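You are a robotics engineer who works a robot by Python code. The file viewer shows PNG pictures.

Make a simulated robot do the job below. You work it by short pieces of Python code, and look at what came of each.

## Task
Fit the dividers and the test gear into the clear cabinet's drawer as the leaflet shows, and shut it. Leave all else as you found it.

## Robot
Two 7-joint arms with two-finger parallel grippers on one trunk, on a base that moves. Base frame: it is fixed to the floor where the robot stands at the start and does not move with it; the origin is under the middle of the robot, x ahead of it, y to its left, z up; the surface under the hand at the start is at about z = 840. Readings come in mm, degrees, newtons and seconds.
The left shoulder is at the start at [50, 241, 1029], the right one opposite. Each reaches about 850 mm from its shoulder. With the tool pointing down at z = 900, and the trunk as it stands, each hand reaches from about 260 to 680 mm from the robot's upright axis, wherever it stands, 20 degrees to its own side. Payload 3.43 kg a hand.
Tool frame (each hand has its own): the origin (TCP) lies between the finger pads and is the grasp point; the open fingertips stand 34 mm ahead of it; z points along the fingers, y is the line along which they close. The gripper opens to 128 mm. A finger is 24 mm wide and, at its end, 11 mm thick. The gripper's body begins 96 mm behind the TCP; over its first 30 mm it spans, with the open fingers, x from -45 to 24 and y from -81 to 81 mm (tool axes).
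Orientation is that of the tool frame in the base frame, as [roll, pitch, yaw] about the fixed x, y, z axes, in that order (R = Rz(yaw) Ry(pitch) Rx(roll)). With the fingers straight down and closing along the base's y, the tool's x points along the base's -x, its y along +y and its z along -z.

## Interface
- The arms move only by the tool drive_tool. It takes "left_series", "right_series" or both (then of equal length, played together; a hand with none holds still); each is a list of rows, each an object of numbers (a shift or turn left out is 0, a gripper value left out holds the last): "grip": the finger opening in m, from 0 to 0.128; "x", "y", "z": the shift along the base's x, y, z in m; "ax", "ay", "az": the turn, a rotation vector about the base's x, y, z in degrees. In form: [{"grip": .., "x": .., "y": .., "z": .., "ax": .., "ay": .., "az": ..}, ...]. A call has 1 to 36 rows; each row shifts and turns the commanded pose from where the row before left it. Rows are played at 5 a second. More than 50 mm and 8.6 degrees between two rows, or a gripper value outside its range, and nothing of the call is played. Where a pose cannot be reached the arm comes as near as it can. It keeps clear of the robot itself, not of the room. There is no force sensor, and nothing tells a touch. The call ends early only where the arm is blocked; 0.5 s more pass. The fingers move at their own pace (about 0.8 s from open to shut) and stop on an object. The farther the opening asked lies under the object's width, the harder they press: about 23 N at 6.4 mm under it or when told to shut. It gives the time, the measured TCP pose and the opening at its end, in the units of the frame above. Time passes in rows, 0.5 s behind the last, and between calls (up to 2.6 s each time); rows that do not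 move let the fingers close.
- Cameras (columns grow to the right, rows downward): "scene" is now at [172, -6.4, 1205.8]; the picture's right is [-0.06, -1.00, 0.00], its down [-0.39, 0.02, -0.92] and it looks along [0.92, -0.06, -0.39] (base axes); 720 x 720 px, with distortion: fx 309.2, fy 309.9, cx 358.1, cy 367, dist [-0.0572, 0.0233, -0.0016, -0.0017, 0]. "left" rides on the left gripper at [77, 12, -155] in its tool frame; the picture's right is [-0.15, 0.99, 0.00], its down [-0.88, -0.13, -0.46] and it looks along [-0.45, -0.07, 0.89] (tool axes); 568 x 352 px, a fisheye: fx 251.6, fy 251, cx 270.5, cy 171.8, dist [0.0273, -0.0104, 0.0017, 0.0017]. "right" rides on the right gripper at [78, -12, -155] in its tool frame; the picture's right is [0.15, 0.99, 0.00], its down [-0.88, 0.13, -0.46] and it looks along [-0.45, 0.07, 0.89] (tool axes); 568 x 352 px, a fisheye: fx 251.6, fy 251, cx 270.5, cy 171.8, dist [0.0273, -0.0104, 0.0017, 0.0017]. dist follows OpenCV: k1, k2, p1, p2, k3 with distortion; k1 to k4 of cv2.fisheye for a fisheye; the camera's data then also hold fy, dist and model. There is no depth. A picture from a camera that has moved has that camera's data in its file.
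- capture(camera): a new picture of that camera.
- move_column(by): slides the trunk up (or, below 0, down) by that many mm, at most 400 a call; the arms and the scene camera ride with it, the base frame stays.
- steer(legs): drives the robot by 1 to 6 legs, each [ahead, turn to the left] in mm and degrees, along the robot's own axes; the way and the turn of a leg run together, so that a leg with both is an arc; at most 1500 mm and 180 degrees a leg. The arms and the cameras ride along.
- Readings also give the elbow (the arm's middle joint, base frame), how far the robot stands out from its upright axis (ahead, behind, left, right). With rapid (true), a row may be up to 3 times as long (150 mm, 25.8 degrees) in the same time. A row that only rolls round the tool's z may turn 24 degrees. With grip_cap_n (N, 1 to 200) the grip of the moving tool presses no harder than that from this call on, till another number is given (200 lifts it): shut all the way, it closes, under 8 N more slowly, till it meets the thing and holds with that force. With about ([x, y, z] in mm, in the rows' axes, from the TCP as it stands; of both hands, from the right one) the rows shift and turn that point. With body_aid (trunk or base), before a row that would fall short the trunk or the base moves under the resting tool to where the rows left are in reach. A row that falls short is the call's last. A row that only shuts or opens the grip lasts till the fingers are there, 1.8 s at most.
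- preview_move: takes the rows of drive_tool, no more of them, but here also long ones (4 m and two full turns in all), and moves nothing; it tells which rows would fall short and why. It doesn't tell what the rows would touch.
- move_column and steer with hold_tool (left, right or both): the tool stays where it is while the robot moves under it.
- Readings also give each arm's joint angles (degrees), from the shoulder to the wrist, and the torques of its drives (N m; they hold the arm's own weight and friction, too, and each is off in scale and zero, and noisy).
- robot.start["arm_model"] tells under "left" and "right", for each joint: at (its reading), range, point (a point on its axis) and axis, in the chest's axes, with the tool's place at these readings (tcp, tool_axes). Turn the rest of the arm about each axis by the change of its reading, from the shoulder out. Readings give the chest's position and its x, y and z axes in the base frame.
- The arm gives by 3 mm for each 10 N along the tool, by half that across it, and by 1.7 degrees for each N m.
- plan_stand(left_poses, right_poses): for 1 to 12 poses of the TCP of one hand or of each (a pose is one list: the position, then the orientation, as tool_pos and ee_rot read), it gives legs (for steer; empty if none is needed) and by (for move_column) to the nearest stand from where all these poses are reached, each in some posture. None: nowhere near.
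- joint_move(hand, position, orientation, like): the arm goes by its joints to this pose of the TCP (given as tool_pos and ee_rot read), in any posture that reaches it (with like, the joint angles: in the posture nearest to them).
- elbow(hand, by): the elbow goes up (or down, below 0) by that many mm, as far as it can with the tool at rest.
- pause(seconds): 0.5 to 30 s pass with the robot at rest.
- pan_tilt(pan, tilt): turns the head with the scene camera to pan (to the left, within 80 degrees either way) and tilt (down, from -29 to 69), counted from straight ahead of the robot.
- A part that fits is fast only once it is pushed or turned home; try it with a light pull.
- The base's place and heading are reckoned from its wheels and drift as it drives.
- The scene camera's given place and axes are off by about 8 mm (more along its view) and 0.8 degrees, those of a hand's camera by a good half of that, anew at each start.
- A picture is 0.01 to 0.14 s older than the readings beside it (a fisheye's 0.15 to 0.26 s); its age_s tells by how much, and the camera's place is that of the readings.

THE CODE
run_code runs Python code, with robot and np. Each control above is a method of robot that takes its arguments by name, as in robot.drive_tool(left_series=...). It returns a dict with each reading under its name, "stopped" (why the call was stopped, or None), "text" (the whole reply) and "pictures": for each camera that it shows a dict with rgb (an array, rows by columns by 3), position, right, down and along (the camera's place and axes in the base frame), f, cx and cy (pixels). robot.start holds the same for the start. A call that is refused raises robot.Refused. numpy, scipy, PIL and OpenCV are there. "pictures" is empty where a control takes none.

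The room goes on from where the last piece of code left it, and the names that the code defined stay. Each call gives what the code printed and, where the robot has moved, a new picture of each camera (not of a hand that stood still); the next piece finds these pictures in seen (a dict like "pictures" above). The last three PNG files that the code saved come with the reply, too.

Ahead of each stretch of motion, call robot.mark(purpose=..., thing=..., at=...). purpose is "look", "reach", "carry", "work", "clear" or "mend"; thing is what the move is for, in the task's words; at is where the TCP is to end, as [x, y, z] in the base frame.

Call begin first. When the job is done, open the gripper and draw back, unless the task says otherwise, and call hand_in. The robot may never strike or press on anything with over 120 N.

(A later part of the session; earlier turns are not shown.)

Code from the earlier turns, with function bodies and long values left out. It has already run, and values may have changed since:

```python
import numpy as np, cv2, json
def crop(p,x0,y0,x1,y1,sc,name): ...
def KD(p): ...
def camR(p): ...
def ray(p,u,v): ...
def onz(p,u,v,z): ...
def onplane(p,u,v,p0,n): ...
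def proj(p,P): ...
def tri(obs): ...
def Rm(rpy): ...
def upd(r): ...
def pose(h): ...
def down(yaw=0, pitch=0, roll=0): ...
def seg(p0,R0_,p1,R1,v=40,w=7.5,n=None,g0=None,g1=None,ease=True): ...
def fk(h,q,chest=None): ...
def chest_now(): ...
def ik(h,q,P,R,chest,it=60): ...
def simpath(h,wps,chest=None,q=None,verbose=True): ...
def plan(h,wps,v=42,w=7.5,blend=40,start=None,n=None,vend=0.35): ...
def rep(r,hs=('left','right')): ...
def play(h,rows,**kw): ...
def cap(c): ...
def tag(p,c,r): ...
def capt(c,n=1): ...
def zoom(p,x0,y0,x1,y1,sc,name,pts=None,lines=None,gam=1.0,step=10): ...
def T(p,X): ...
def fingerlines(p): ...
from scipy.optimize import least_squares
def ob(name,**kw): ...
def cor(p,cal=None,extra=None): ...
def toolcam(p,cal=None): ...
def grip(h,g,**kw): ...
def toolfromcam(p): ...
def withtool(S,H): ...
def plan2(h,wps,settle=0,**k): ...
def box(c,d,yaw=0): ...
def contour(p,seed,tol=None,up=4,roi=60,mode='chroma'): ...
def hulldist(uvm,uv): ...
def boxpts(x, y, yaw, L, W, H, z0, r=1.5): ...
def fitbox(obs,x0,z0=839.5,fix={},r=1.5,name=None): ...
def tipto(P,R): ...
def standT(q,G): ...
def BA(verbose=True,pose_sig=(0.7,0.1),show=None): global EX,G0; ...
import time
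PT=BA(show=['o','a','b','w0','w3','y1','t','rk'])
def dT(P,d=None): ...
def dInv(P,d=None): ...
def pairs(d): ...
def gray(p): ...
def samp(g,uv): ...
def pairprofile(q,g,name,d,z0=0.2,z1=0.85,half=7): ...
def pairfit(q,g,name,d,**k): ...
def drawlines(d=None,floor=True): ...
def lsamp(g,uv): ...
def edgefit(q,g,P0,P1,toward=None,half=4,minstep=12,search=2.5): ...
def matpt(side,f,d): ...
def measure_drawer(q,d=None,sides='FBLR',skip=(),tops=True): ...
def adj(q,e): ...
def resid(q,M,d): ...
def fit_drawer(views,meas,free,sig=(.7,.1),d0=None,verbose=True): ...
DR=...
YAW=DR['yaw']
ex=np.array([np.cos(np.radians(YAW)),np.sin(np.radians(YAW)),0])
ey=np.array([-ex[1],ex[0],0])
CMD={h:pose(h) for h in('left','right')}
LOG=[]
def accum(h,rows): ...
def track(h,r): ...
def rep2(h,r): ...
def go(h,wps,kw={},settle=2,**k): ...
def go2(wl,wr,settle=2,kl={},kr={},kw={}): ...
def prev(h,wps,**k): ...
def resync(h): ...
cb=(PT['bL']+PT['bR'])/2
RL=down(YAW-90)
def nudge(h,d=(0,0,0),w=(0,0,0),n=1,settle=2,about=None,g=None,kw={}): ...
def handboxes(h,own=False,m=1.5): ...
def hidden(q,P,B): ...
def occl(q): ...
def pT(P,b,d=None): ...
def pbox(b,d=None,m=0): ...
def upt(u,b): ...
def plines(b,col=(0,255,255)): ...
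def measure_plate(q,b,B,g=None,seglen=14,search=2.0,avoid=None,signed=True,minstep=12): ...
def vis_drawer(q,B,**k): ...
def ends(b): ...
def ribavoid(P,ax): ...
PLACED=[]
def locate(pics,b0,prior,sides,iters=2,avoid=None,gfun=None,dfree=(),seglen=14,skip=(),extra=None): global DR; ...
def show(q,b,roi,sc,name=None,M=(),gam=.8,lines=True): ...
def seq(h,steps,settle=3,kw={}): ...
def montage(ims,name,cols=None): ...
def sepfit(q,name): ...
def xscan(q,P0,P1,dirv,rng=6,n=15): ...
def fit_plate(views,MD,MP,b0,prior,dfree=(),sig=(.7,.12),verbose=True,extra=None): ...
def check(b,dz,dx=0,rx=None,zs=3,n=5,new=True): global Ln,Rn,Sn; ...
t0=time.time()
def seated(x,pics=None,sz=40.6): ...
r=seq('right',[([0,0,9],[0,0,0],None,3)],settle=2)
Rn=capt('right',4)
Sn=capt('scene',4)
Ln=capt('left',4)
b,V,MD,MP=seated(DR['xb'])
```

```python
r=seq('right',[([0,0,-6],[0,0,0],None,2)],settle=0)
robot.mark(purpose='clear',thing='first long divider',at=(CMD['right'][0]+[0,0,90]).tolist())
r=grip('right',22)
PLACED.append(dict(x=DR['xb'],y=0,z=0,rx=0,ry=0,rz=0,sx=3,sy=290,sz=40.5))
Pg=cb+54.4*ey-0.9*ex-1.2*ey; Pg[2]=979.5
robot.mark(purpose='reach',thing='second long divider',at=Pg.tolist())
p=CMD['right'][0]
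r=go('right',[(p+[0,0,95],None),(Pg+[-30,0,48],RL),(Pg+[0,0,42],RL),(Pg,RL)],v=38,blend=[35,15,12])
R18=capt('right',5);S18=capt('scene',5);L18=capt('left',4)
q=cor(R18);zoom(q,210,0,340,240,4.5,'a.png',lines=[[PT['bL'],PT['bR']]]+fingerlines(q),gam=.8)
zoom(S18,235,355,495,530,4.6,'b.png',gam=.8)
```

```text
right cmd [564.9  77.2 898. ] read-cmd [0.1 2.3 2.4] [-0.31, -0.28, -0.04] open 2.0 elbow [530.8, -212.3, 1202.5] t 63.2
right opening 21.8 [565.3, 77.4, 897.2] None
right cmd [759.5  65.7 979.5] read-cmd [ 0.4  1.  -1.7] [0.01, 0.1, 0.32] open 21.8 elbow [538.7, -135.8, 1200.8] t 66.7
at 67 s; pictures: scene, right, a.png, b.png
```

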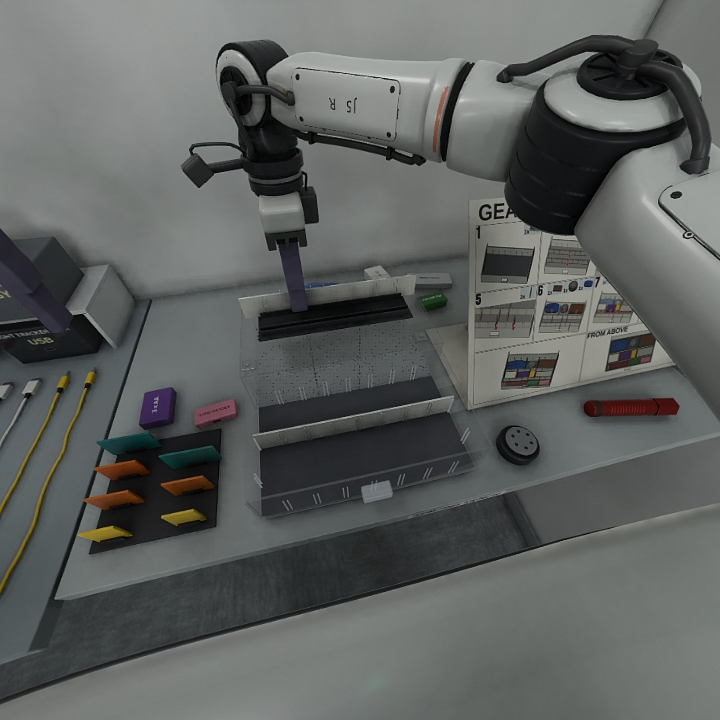

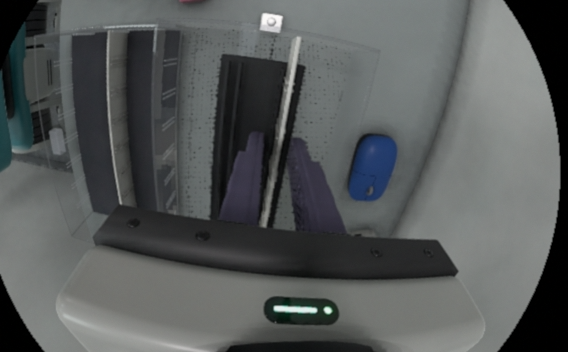

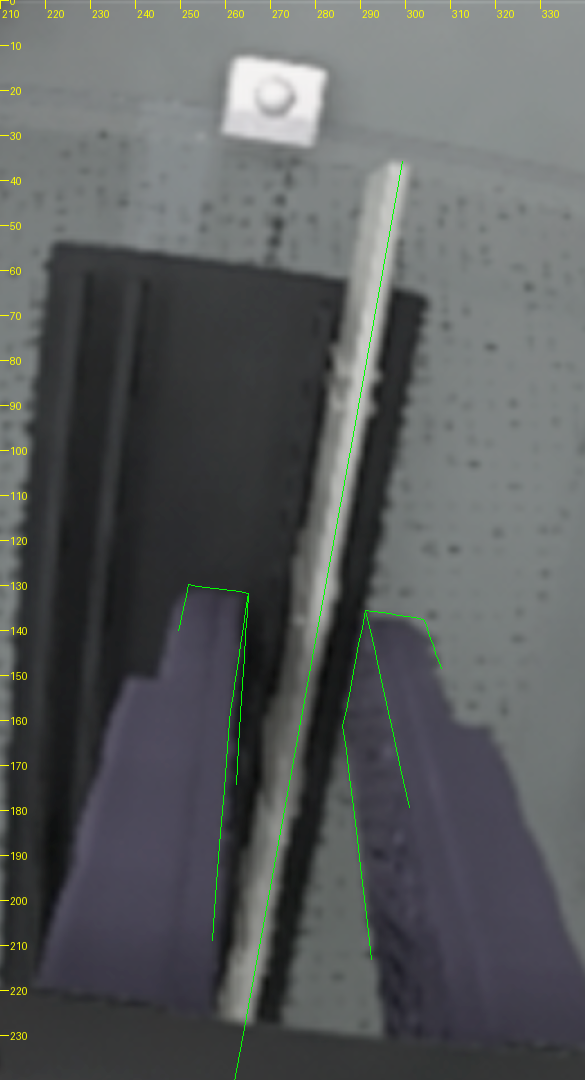

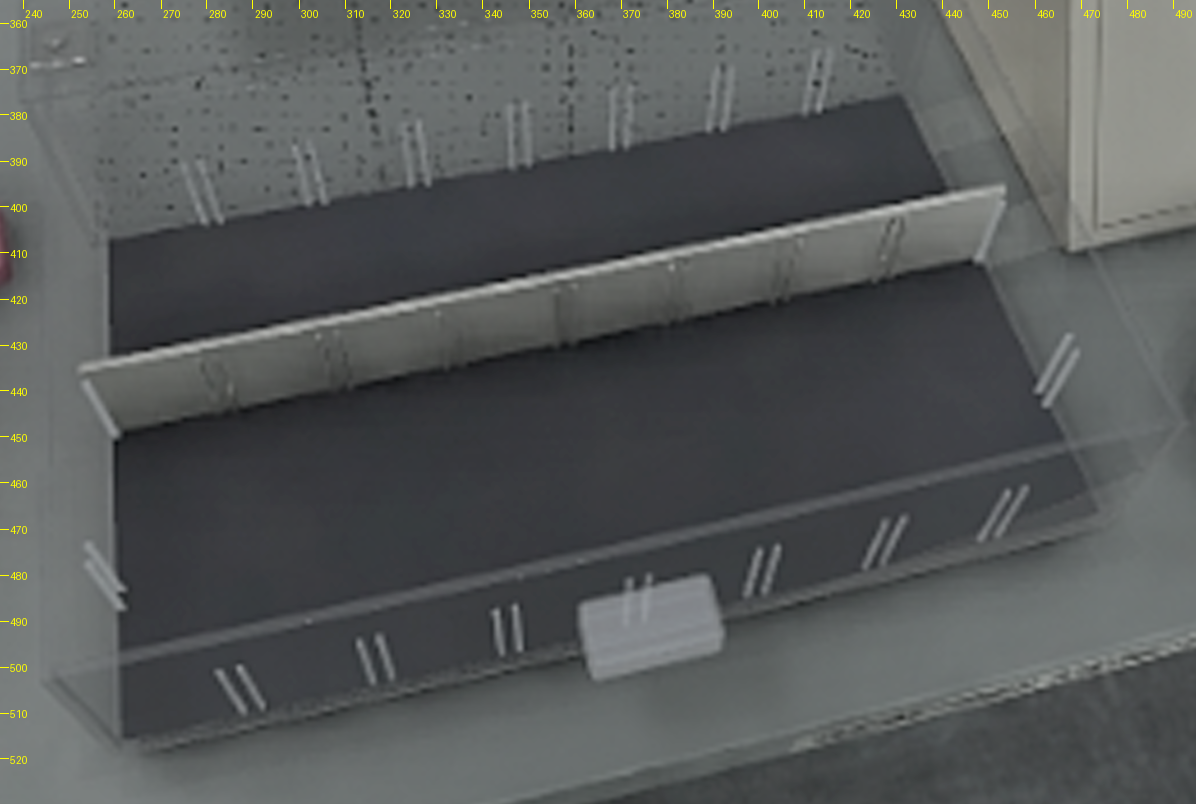

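```python
r=nudge('right',0.9*ex+1.9*ey,g=0,settle=0,kw=dict(grip_cap_n=200))
Ph_=dT([DR['xa'],54.4-1.5,0])[0]+0.5*ex; Ph_[2]=981
robot.mark(purpose='carry',thing='second long divider, to the front slots of the drawer',at=Ph_.tolist())
p=CMD['right'][0]
r=go('right',[(p+[0,0,34],None),(Ph_+20*ex+[0,0,32],None),(Ph_,None)],v=30,blend=[8,20],settle=3)
Rn=capt('right',6);Sn=capt('scene',6);Ln=capt('left',6)
def check(b,dz,dx=0,rx=None,zs=3,n=6,new=True,iters=2,ys=2):
    global Rn,Sn,Ln
    if new: Rn=capt('right',n);Sn=capt('scene',n);Ln=capt('left',n)
    b0=dict(b,z=b['z']+dz,x=b['x']+dx)
    prior=dict(x=(b0['x'],2),y=(b0['y'],ys),z=(b0['z'],zs),rx=(b0['rx'] if rx is None else rx,1),ry=(0.05,.3),rz=(0,.5),sx=(3,.3),sy=(290,.5),sz=(40.5,.4))
    return locate(dict(S=Sn,R=Rn,L=Ln),b0,prior,dict(S='BLR',R='FB',L='FBR'),avoid=ribavoid,iters=iters,seglen=12,dfree=('s',))
b=dict(x=DR['xa'],y=-1.5,z=78.5,rx=0,ry=0,rz=0,sx=3,sy=290,sz=40.5)
b,V,MD,MP=check(b,0,new=False,iters=3)
show(V['S'],b,(215,340,495,530),4.3,'a.png',MD['S']+MP['S']);show(V['R'],b,(180,0,400,170),5,'b.png',MD['R']+MP['R']);show(V['L'],b,(0,10,200,170),5.5,'c.png',MD['L']+MP['L'])
```

```text
right cmd [760.5  67.6 979.5] read-cmd [ 1.5  0.8 -0.3] [-0.09, 0.11, 0.32] open 1.8 elbow [540.3, -136.4, 1200.7] t 67.6
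right cmd [510.9  78.3 981. ] read-cmd [-0.1  1.2 -0.8] [0.01, 0.1, 0.32] open 1.8 elbow [510.1, -218.1, 1250.7] t 70.7
x=-43.79(0.33) y=-1.90(0.78) z=79.54(0.73) rx=-0.08(0.34) ry=0.04(0.25) rz=0.14(0.17) sx=2.93(0.23) sy=289.90(0.47) sz=40.42(0.38) drawer x 550.65
  S drawer 29 0.21 plate 15 0.27 out 0 [-0.28, 0.13, -0.3, -0.01, -0.02, -0.07, -0.25]
  R drawer 22 0.57 plate 6 0.31 out 0 [0.95, -0.61, -0.28, -0.05, 0.16, -0.03, 0.15]
  L drawer 30 0.22 plate 10 0.27 out 1 [-0.62, 1.27, 0.6, 0.08, -0.01, 0.08, -0.03]
ends (drawer frame) [[-44.15, 143.05, 79.35], [-43.42, -146.86, 79.73]]
at 71 s; pictures: scene, right, a.png, b.png, c.png
```

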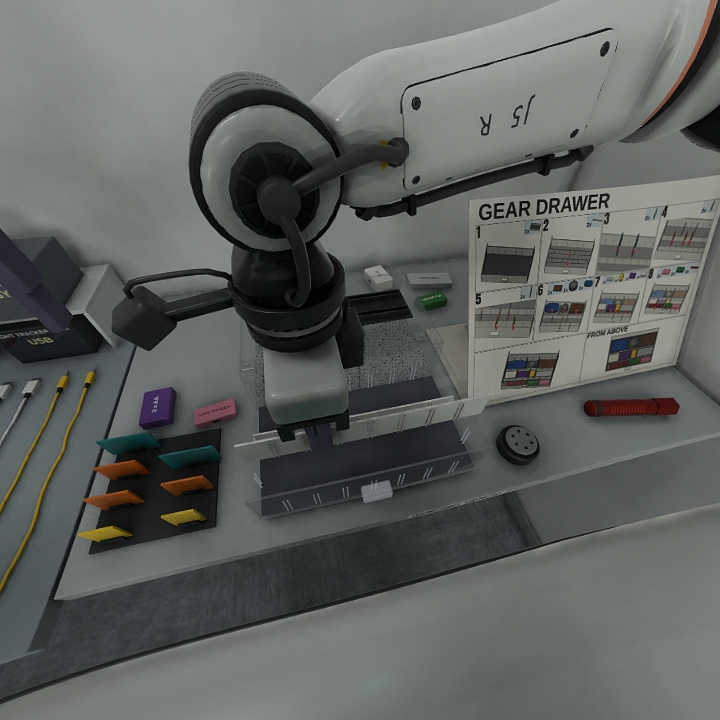

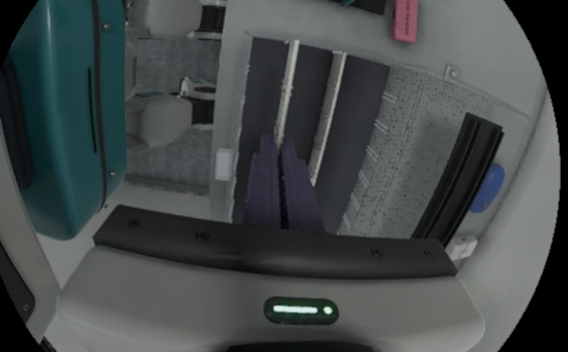

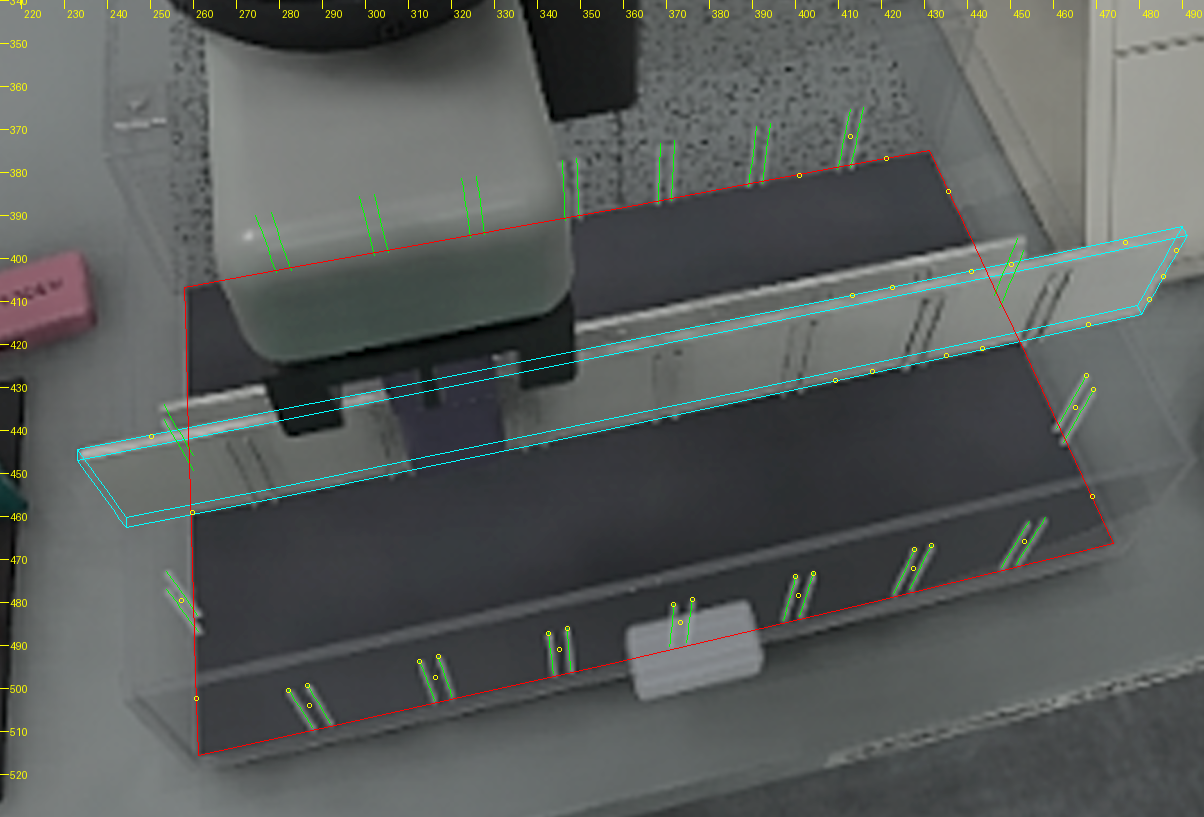

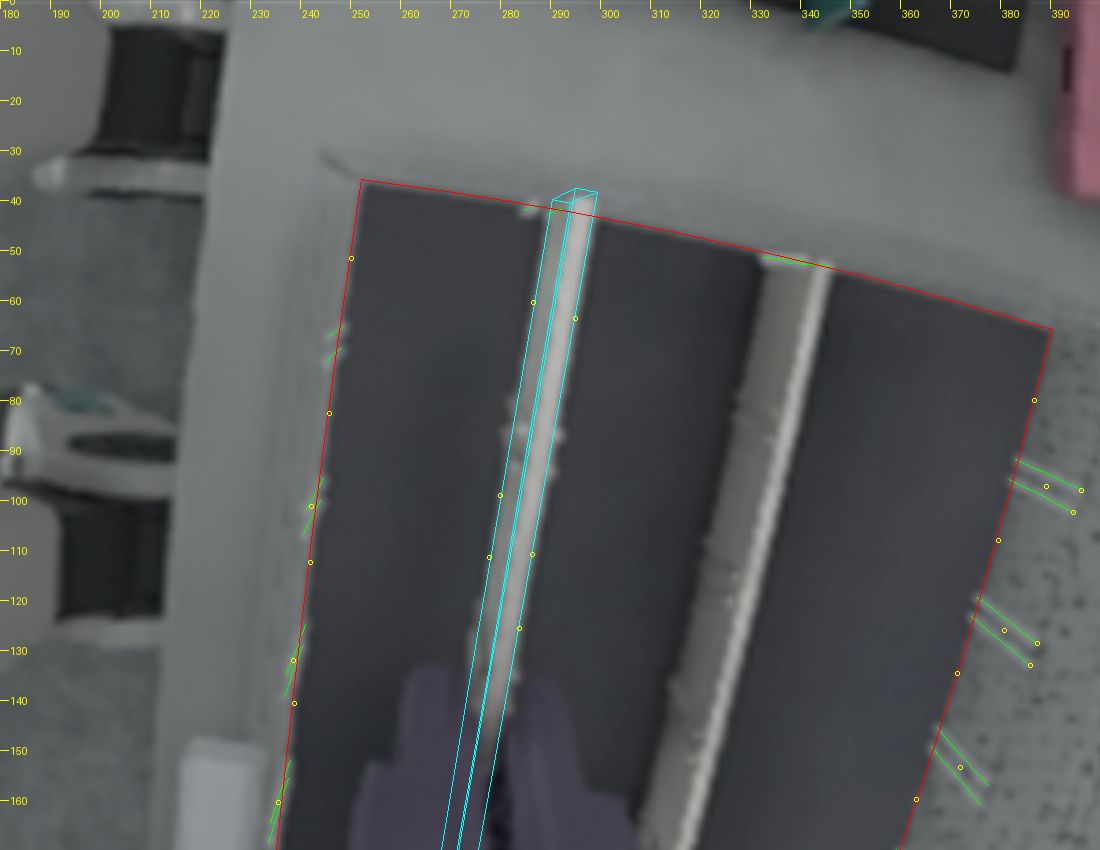

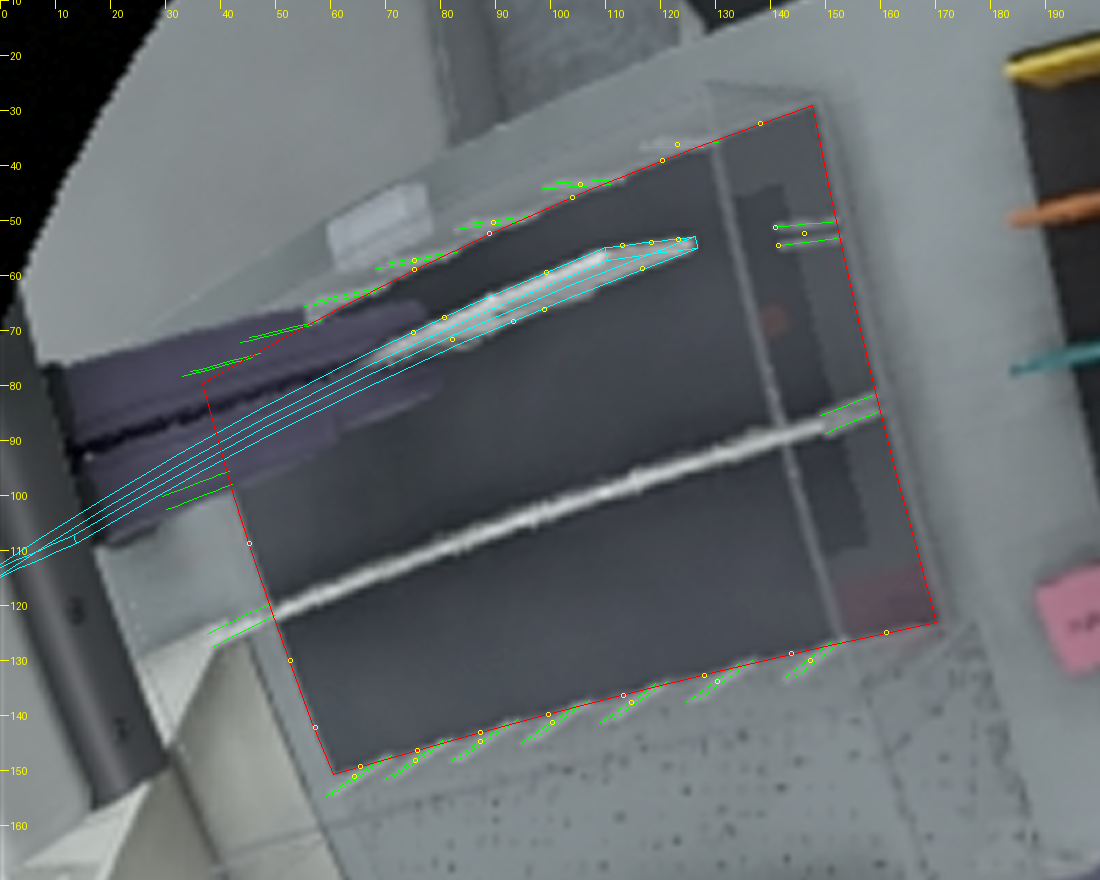

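```python
cen=pT([0,0,0],b)[0]
robot.mark(purpose='work',thing='second long divider, into the front slots',at=(CMD['right'][0]+[1,2,-80]).tolist())
r=seq('right',[([0.6,0,-13],[-1.15,0,-0.12],cen,2),([0,2.4,-0.5],[0,0,0],None,1),([0,0,-7],[0.4,0,0],None,2),([0,-0.5,-19],[0.15,0,0],None,4)])
b.update(y=0,rx=-.68,rz=0)
b,V,MD,MP=check(b,-39.5,dx=.6,zs=1.2)
montage([zoom(Rn,270,25,310,60,14,None,gam=.8),zoom(Ln,125,38,160,66,16,None,gam=.8),zoom(Sn,452,418,487,446,16,None,gam=.8),zoom(Sn,238,462,273,490,16,None,gam=.8)],'a.png',2)
```

```text
right cmd [511.8  80.7 940.9] read-cmd [ 0.7  1.4 -1.9] [0.22, 0.29, -0.06] open 1.8 elbow [518.1, -212.7, 1232.2] t 73.2
x=-41.70(0.31) y=0.34(0.72) z=40.21(0.70) rx=-0.40(0.36) ry=0.09(0.25) rz=-0.29(0.16) sx=2.98(0.23) sy=289.91(0.48) sz=40.49(0.38) drawer x 550.82
  S drawer 26 0.24 plate 15 0.19 out 0 [-0.06, 0.09, -0.27, -0.01, -0.0, -0.08, -0.13]
  R drawer 25 0.46 plate 6 0.16 out 0 [0.38, 0.2, 0.66, 0.01, 0.02, -0.1, 0.1]
  L drawer 20 0.26 plate 9 0.35 out 1 [-0.26, 0.95, 0.37, 0.13, 0.02, 0.07, -0.02]
ends (drawer frame) [[-40.97, 145.29, 39.19], [-42.43, -144.61, 41.23]]
at 73 s; pictures: scene, right, a.png
```

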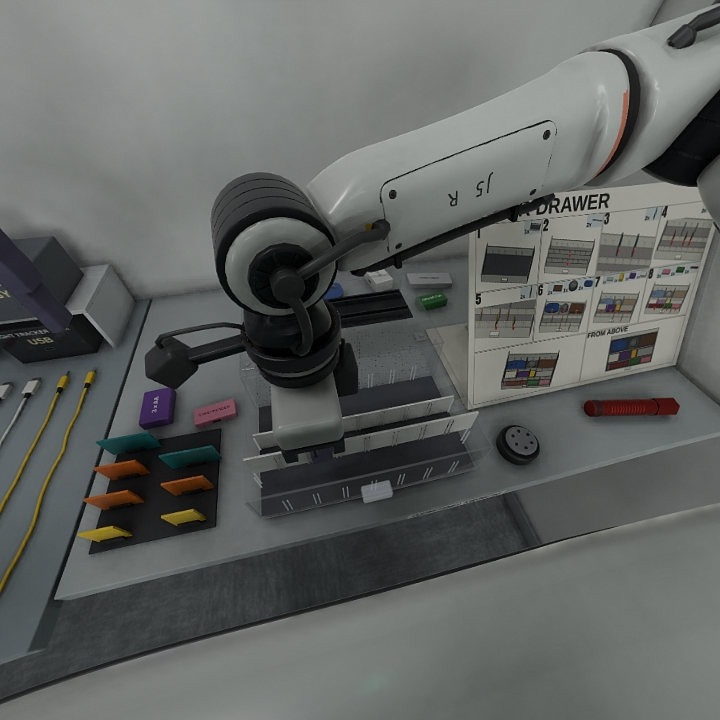

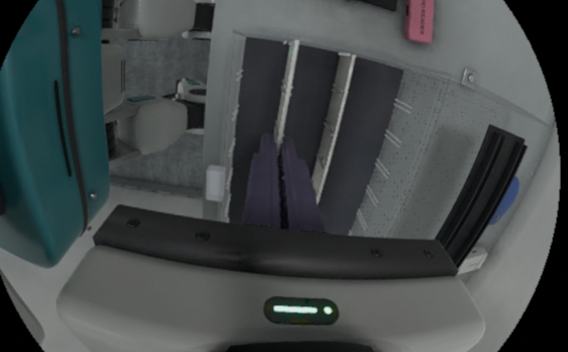

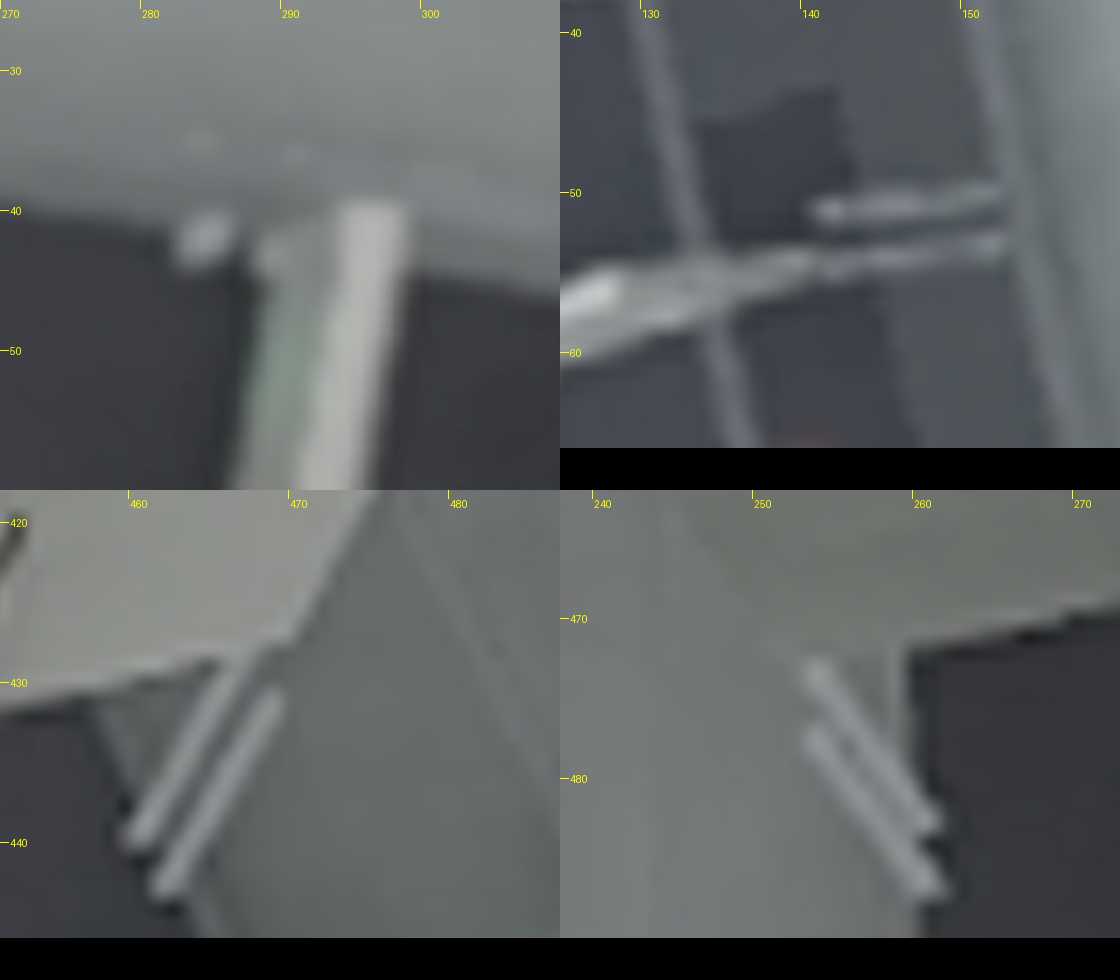

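```python
r=seq('right',[([-1.5,0,-2.0],[-0.25,0,0.29],pT([0,0,0],b)[0],2)])
b.update(rx=-.65,rz=0)
b,V,MD,MP=check(b,-2,dx=-1.5,zs=1.2)
montage([zoom(Rn,270,25,310,60,14,None,gam=.8),zoom(Ln,125,38,160,66,16,None,gam=.8),zoom(Sn,452,418,487,446,16,None,gam=.8),zoom(Sn,238,462,273,490,16,None,gam=.8)],'a.png',2)
```

```text
right cmd [510.   81.  938.7] read-cmd [ 0.8  2.2 -0.5] [0.15, -0.01, -0.15] open 1.8 elbow [520.1, -209.9, 1234.6] t 74.3
x=-42.61(0.31) y=0.16(0.71) z=38.04(0.73) rx=-0.75(0.37) ry=0.04(0.25) rz=0.09(0.16) sx=2.96(0.23) sy=289.93(0.48) sz=40.47(0.38) drawer x 549.79
  S drawer 17 0.16 plate 14 0.15 out 0 [-0.52, 0.18, 0.01, -0.0, 0.06, -0.1, -0.1]
  R drawer 27 0.39 plate 6 0.22 out 0 [1.18, -0.51, -0.55, -0.01, 0.02, -0.09, 0.05]
  L drawer 20 0.25 plate 9 0.36 out 1 [-0.6, 0.94, 0.36, 0.13, 0.08, 0.04, -0.01]
ends (drawer frame) [[-42.84, 145.11, 36.14], [-42.39, -144.79, 39.93]]
at 74 s; pictures: scene, a.png
```

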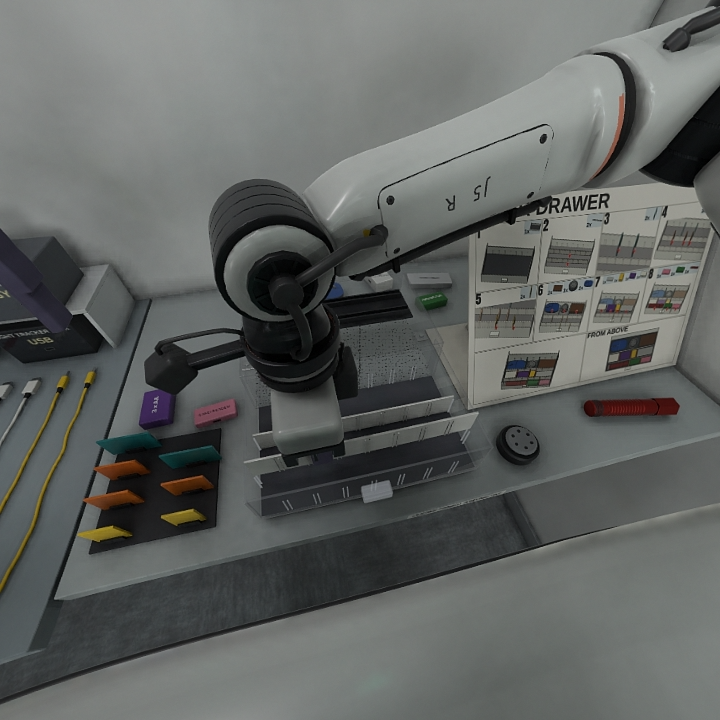

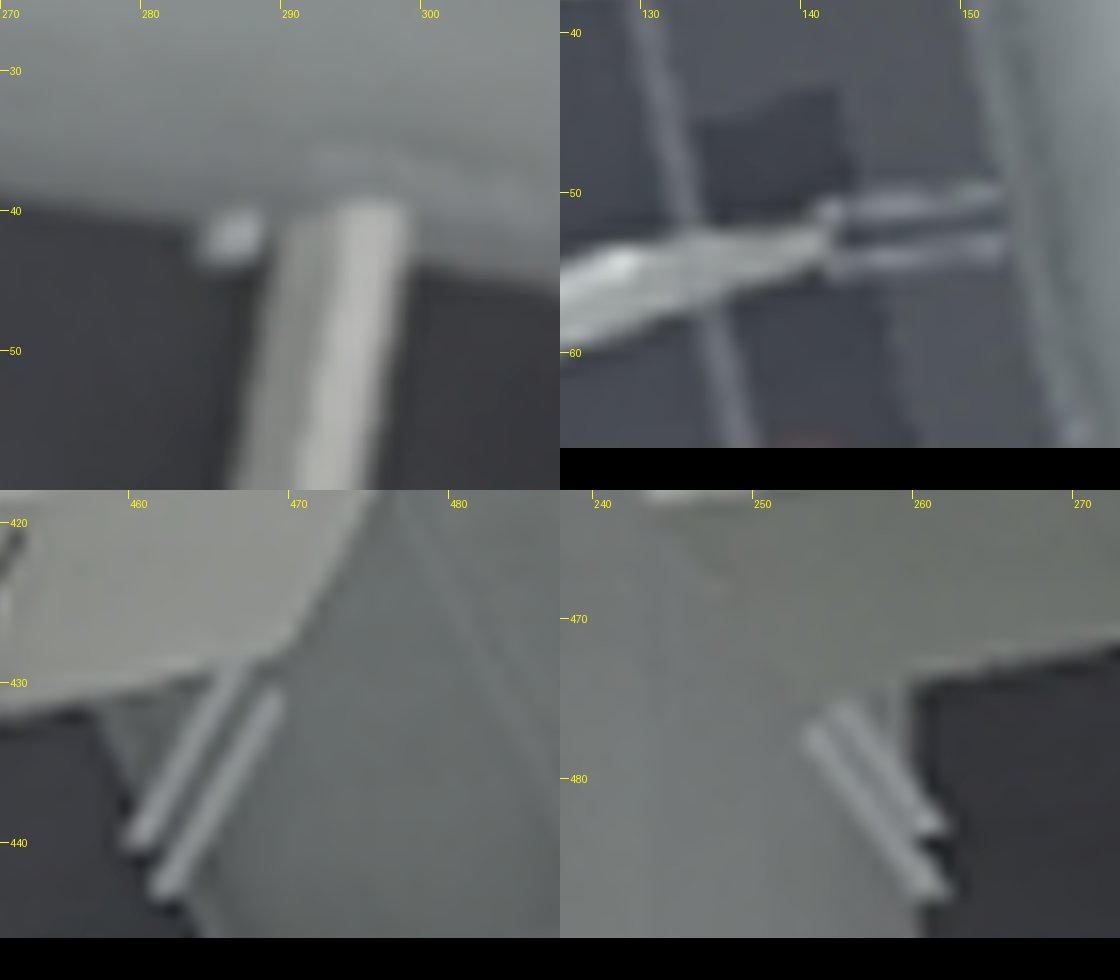

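```python
r=seq('right',[([-0.65,0,-0.5],[0,0,-0.08],pT([0,0,0],b)[0],1),([0,0,-5.8],[0,0,0],None,4)])
b.update(rz=0)
b,V,MD,MP=check(b,-5,dx=-.6,zs=2)
montage([zoom(Rn,270,25,310,60,14,None,gam=.8),zoom(Ln,125,38,160,66,16,None,gam=.8),zoom(Sn,452,418,487,446,16,None,gam=.8),zoom(Sn,238,462,273,490,16,None,gam=.8)],'a.png',2)
```

```text
right cmd [509.5  81.1 932.4] read-cmd [-0.4  1.4 -0.2] [0.15, -0.01, -0.07] open 1.8 elbow [522.5, -208.6, 1231.6] t 76.0
x=-43.70(0.33) y=0.04(0.75) z=31.93(0.85) rx=-0.77(0.40) ry=0.08(0.26) rz=-0.00(0.17) sx=2.97(0.23) sy=290.00(0.48) sz=40.40(0.39) drawer x 550.99
  S drawer 13 0.23 plate 14 0.21 out 0 [0.16, -0.0, -0.09, 0.01, -0.01, -0.09, -0.2]
  R drawer 23 0.42 plate 6 0.09 out 0 [-0.05, -0.53, -0.16, -0.04, 0.07, -0.11, 0.08]
  L drawer 21 0.29 plate 9 0.24 out 1 [-0.1, 0.89, 0.31, 0.14, 0.01, 0.07, 0.02]
ends (drawer frame) [[-43.69, 145.03, 29.98], [-43.7, -144.94, 33.87]]
at 76 s; pictures: scene, right, a.png
```

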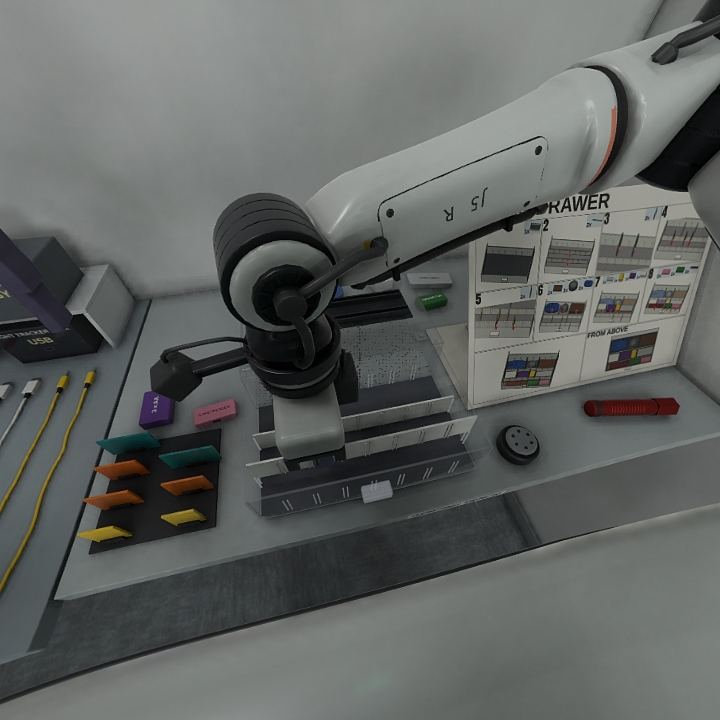

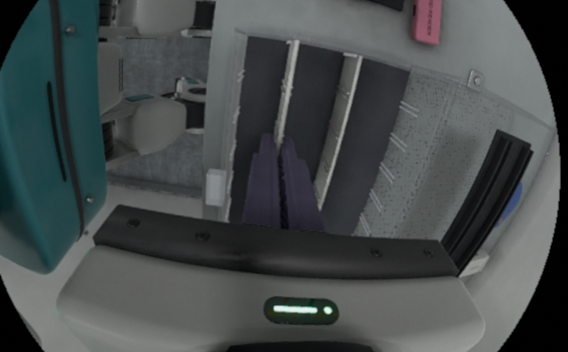

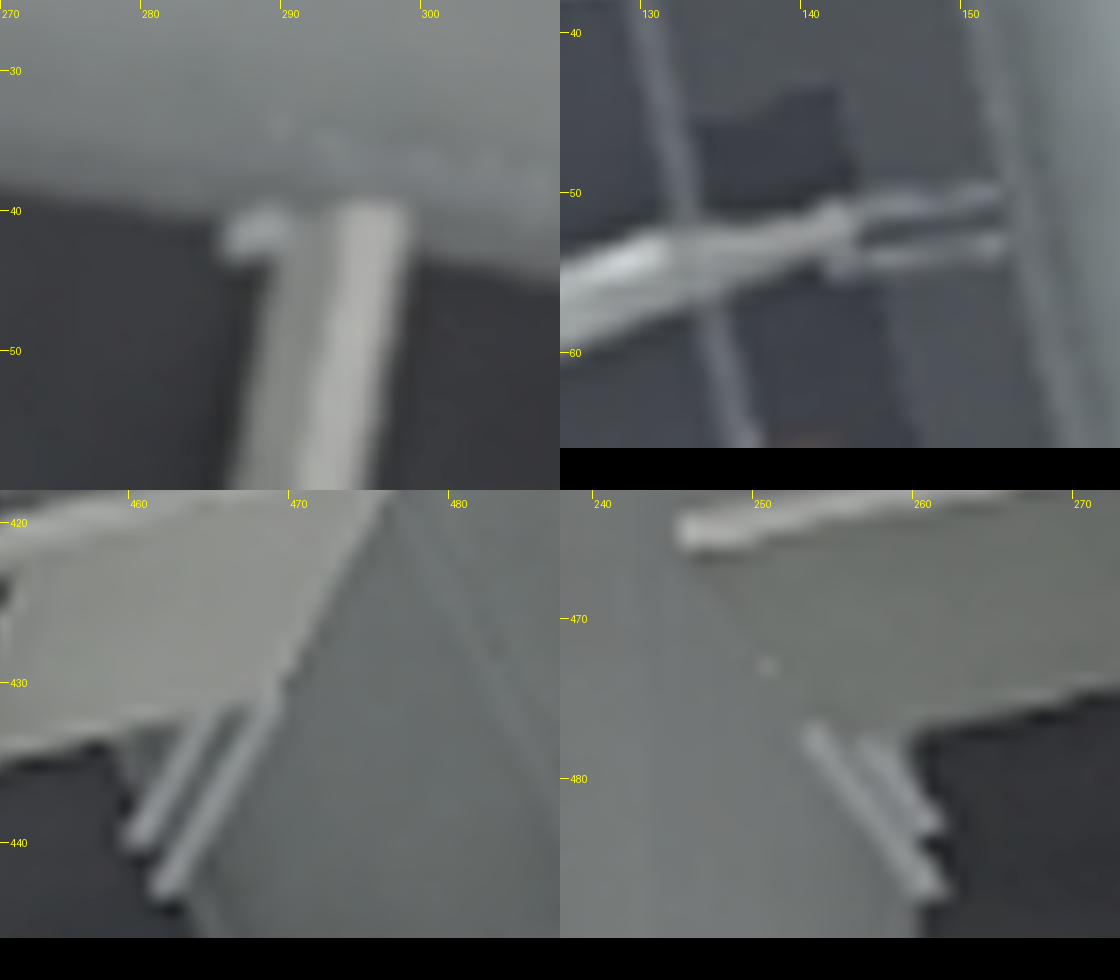

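```python
r=seq('right',[([0.2,0,-4.5],[0.15,0,0],pT([0,0,0],b)[0],3)],settle=1)
e,w=LOG[-1][1:]
if w[0]>-0.35 and e[2]<1.8:
    r=seq('right',[([0,0,-8],[0.55,0,0],None,2),([0,0,-15],[0,0,0],None,3),([0,0,-7.5],[0,0,0],None,3)],settle=2)
    Rn=capt('right',4);Sn=capt('scene',4);Ln=capt('left',4)
    b,V,MD,MP=seated(DR['xa'])
    show(V['S'],b,(215,340,495,530),4.3,'a.png',MD['S']+MP['S'],lines=False)
```

```text
right cmd [509.6  80.9 928. ] read-cmd [ 1.   1.9 -1.2] [0.0, 0.0, -0.07] open 1.8 elbow [524.9, -209.8, 1230.4] t 77.0
right cmd [509.6  80.9 897.5] read-cmd [0.6 1.4 2.1] [-0.06, -0.1, 0.03] open 1.8 elbow [528.0, -206.9, 1209.6] t 79.1
x=-43.42(0.11) z=0.03(0.65) rx=-0.29(0.26) ry=-0.07(0.24) rz=0.00(0.03) sz=40.49(0.48) drawer x 551.15
  S drawer 12 0.14 plate 12 0.15 out 0 [0.05, 0.08, -0.04, -0.01, -0.01, -0.01, -0.19]
  R drawer 18 0.15 plate 6 0.22 out 0 [-0.03, -0.01, 0.45, 0.01, 0.01, -0.04, 0.05]
  L drawer 19 0.32 plate 6 0.23 out 1 [0.02, 0.83, 0.36, 0.12, 0.01, 0.08, -0.04]
ends (drawer frame) [[-43.43, 145.0, -0.7], [-43.41, -145.0, 0.75]]
at 79 s; pictures: scene, right, a.png
```

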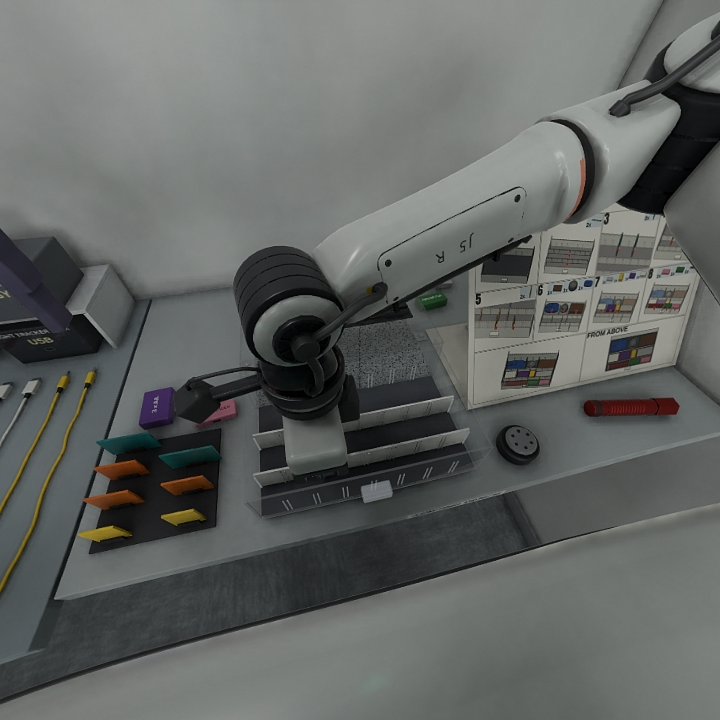

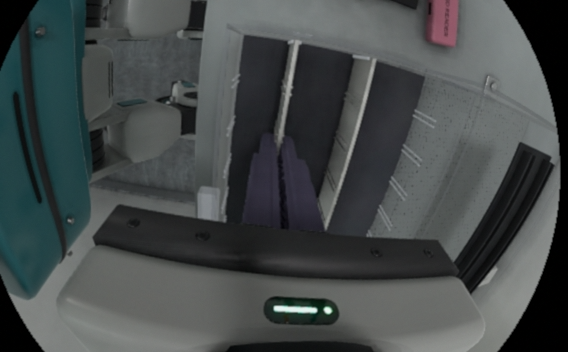

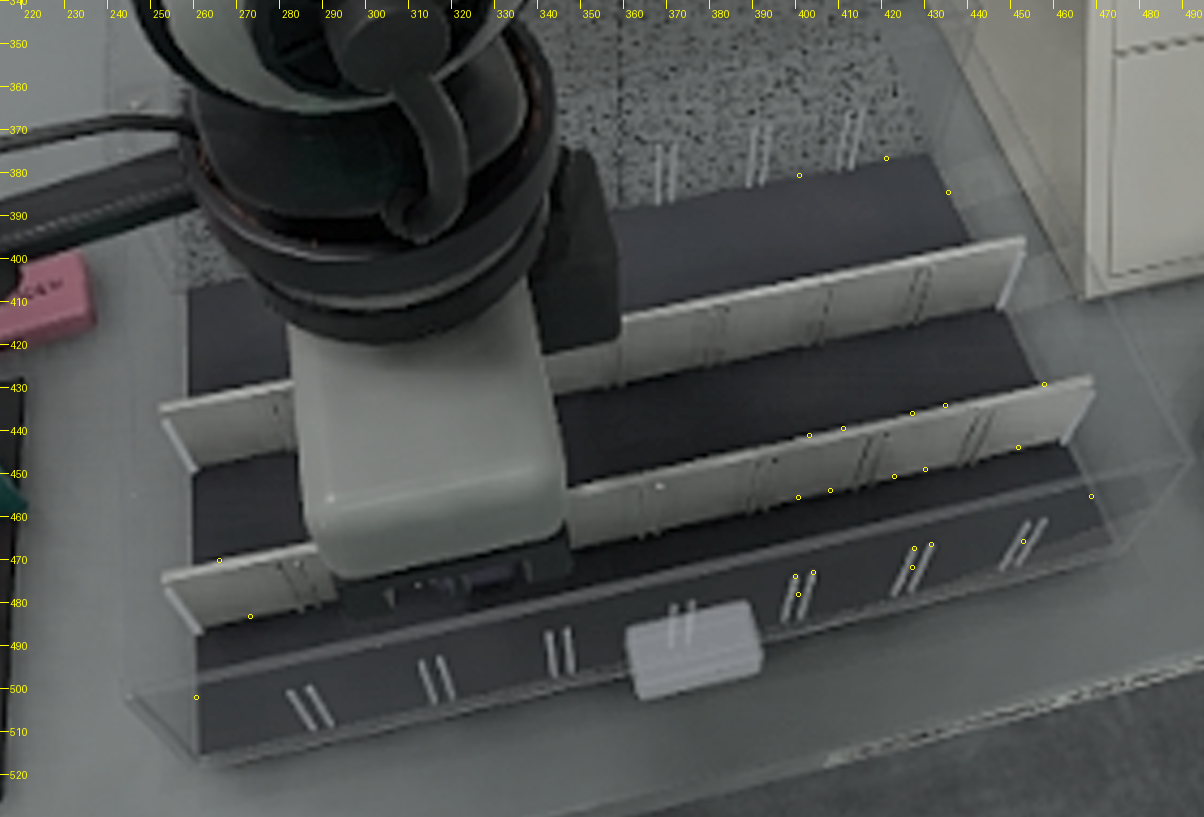

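```python
robot.mark(purpose='clear',thing='second long divider',at=[500,-250,1000])
r=grip('right',18)
PLACED.append(dict(x=DR['xa'],y=0,z=0,rx=0,ry=0,rz=0,sx=3,sy=290,sz=40.5))
t1=(PT['t1L']+PT['t1R'])/2;t2=(PT['t2L']+PT['t2R'])/2
print(t1,t2,np.degrees(np.arctan2(*(PT['t1L']-PT['t1R'])[:2])),np.degrees(np.arctan2(*(PT['t2L']-PT['t2R'])[:2])))
Pg=np.r_[t1[:2],899.]
resync('left')
simpath('left',[(Pg+[0,0,50],RL),(Pg,RL),(Pg+[0,0,60],RL),(dT([47,36,120])[0],down(YAW)),(dT([47,-36,60])[0],down(YAW)),(dT([-64,-72,60])[0],down(YAW))])
simpath('right',[(CMD['right'][0]+[0,0,80],RL),([500,-250,1000],down(YAW))])
robot.mark(purpose='reach',thing='first teal divider',at=Pg.tolist())
r=go2([(Pg+[0,0,55],RL,20),(Pg,RL,20)],[(CMD['right'][0]+[0,0,85],RL,18),([500,-250,1000],down(YAW),70)],kl=dict(v=32,blend=20),kr=dict(blend=30))
L20=capt('left',6);S20=capt('scene',6);R20=capt('right',6)
zoom(L20,170,0,370,240,4.6,'a.png',gam=.8);zoom(S20,235,355,495,530,4.6,'b.png',gam=.8);zoom(R20,350,100,560,290,5,'c.png',gam=.8)
```

```text
right opening 17.7 [509.9, 82.0, 897.3] None
[573.5 257.1 883.2] [617.4 344.  882.9] 2.948934998552866 2.93294003498404
[573.5 257.1 949. ] q [103.5  46.5 -93.9 123.  101.  -89.9 -13.6] elbow [ 499.6  548.4 1181.5] ymin 548 err 0.0 0.0
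[573.5 257.1 899. ] q [ 98.2  46.6 -98.1 124.1  93.5 -85.1 -12.8] elbow [ 503.4  548.4 1159.3] ymin 548 err 0.0 0.0
[573.5 257.1 959. ] q [104.5  46.5 -93.1 122.6 102.4 -90.9 -13.8] elbow [ 498.8  548.1 1185.9] ymin 548 err 0.0 0.0
[600.   56.5 969.5] q [109.    7.5 -97.6  92.3 108.7 -84.5  82.9] elbow [ 560.6  353.7 1227.8] ymin 354 err 0.0 0.0
[596.1 -15.4 909.5] q [ 102.6   -6.3 -101.3   80.   104.8  -80.    83.9] elbow [ 561.7  279.6 1192.6] ymin 280 err 0.0 0.0
[483.3 -45.2 909.5] q [105.6 -13.5 -98.9  92.2 105.1 -77.2 103.1] elbow [ 546.6  242.2 1206.7] ymin 242 err 0.0 0.0
[509.6  80.9 977.5] q [113.6  16.8 -95.2 116.6 -68.9  81.8   7. ] elbow [ 511.2 -217.6 1249. ] ymin -218 err 0.0 0.0
[ 500. -250. 1000.] q [ 109.3   81.6  -87.6  127.3  -74.4  105.2 -132.4] elbow [ 280.8 -437.8 1151.9] ymin -438 err 0.0 0.0
left cmd [573.5 257.1 899. ] read-cmd [ 0.5 -1.   2.1] [0.29, -0.22, 0.22] open 20.1 elbow [502.6, 546.2, 1160.8] t 83.6
right cmd [ 500. -250. 1000.] read-cmd [-0.3  0.  -1. ] [-0.01, -0.1, -0.08] open 70.4 elbow [281.0, -441.6, 1150.6] t 83.6
at 84 s; pictures: scene, right, left, a.png, b.png, c.png
```

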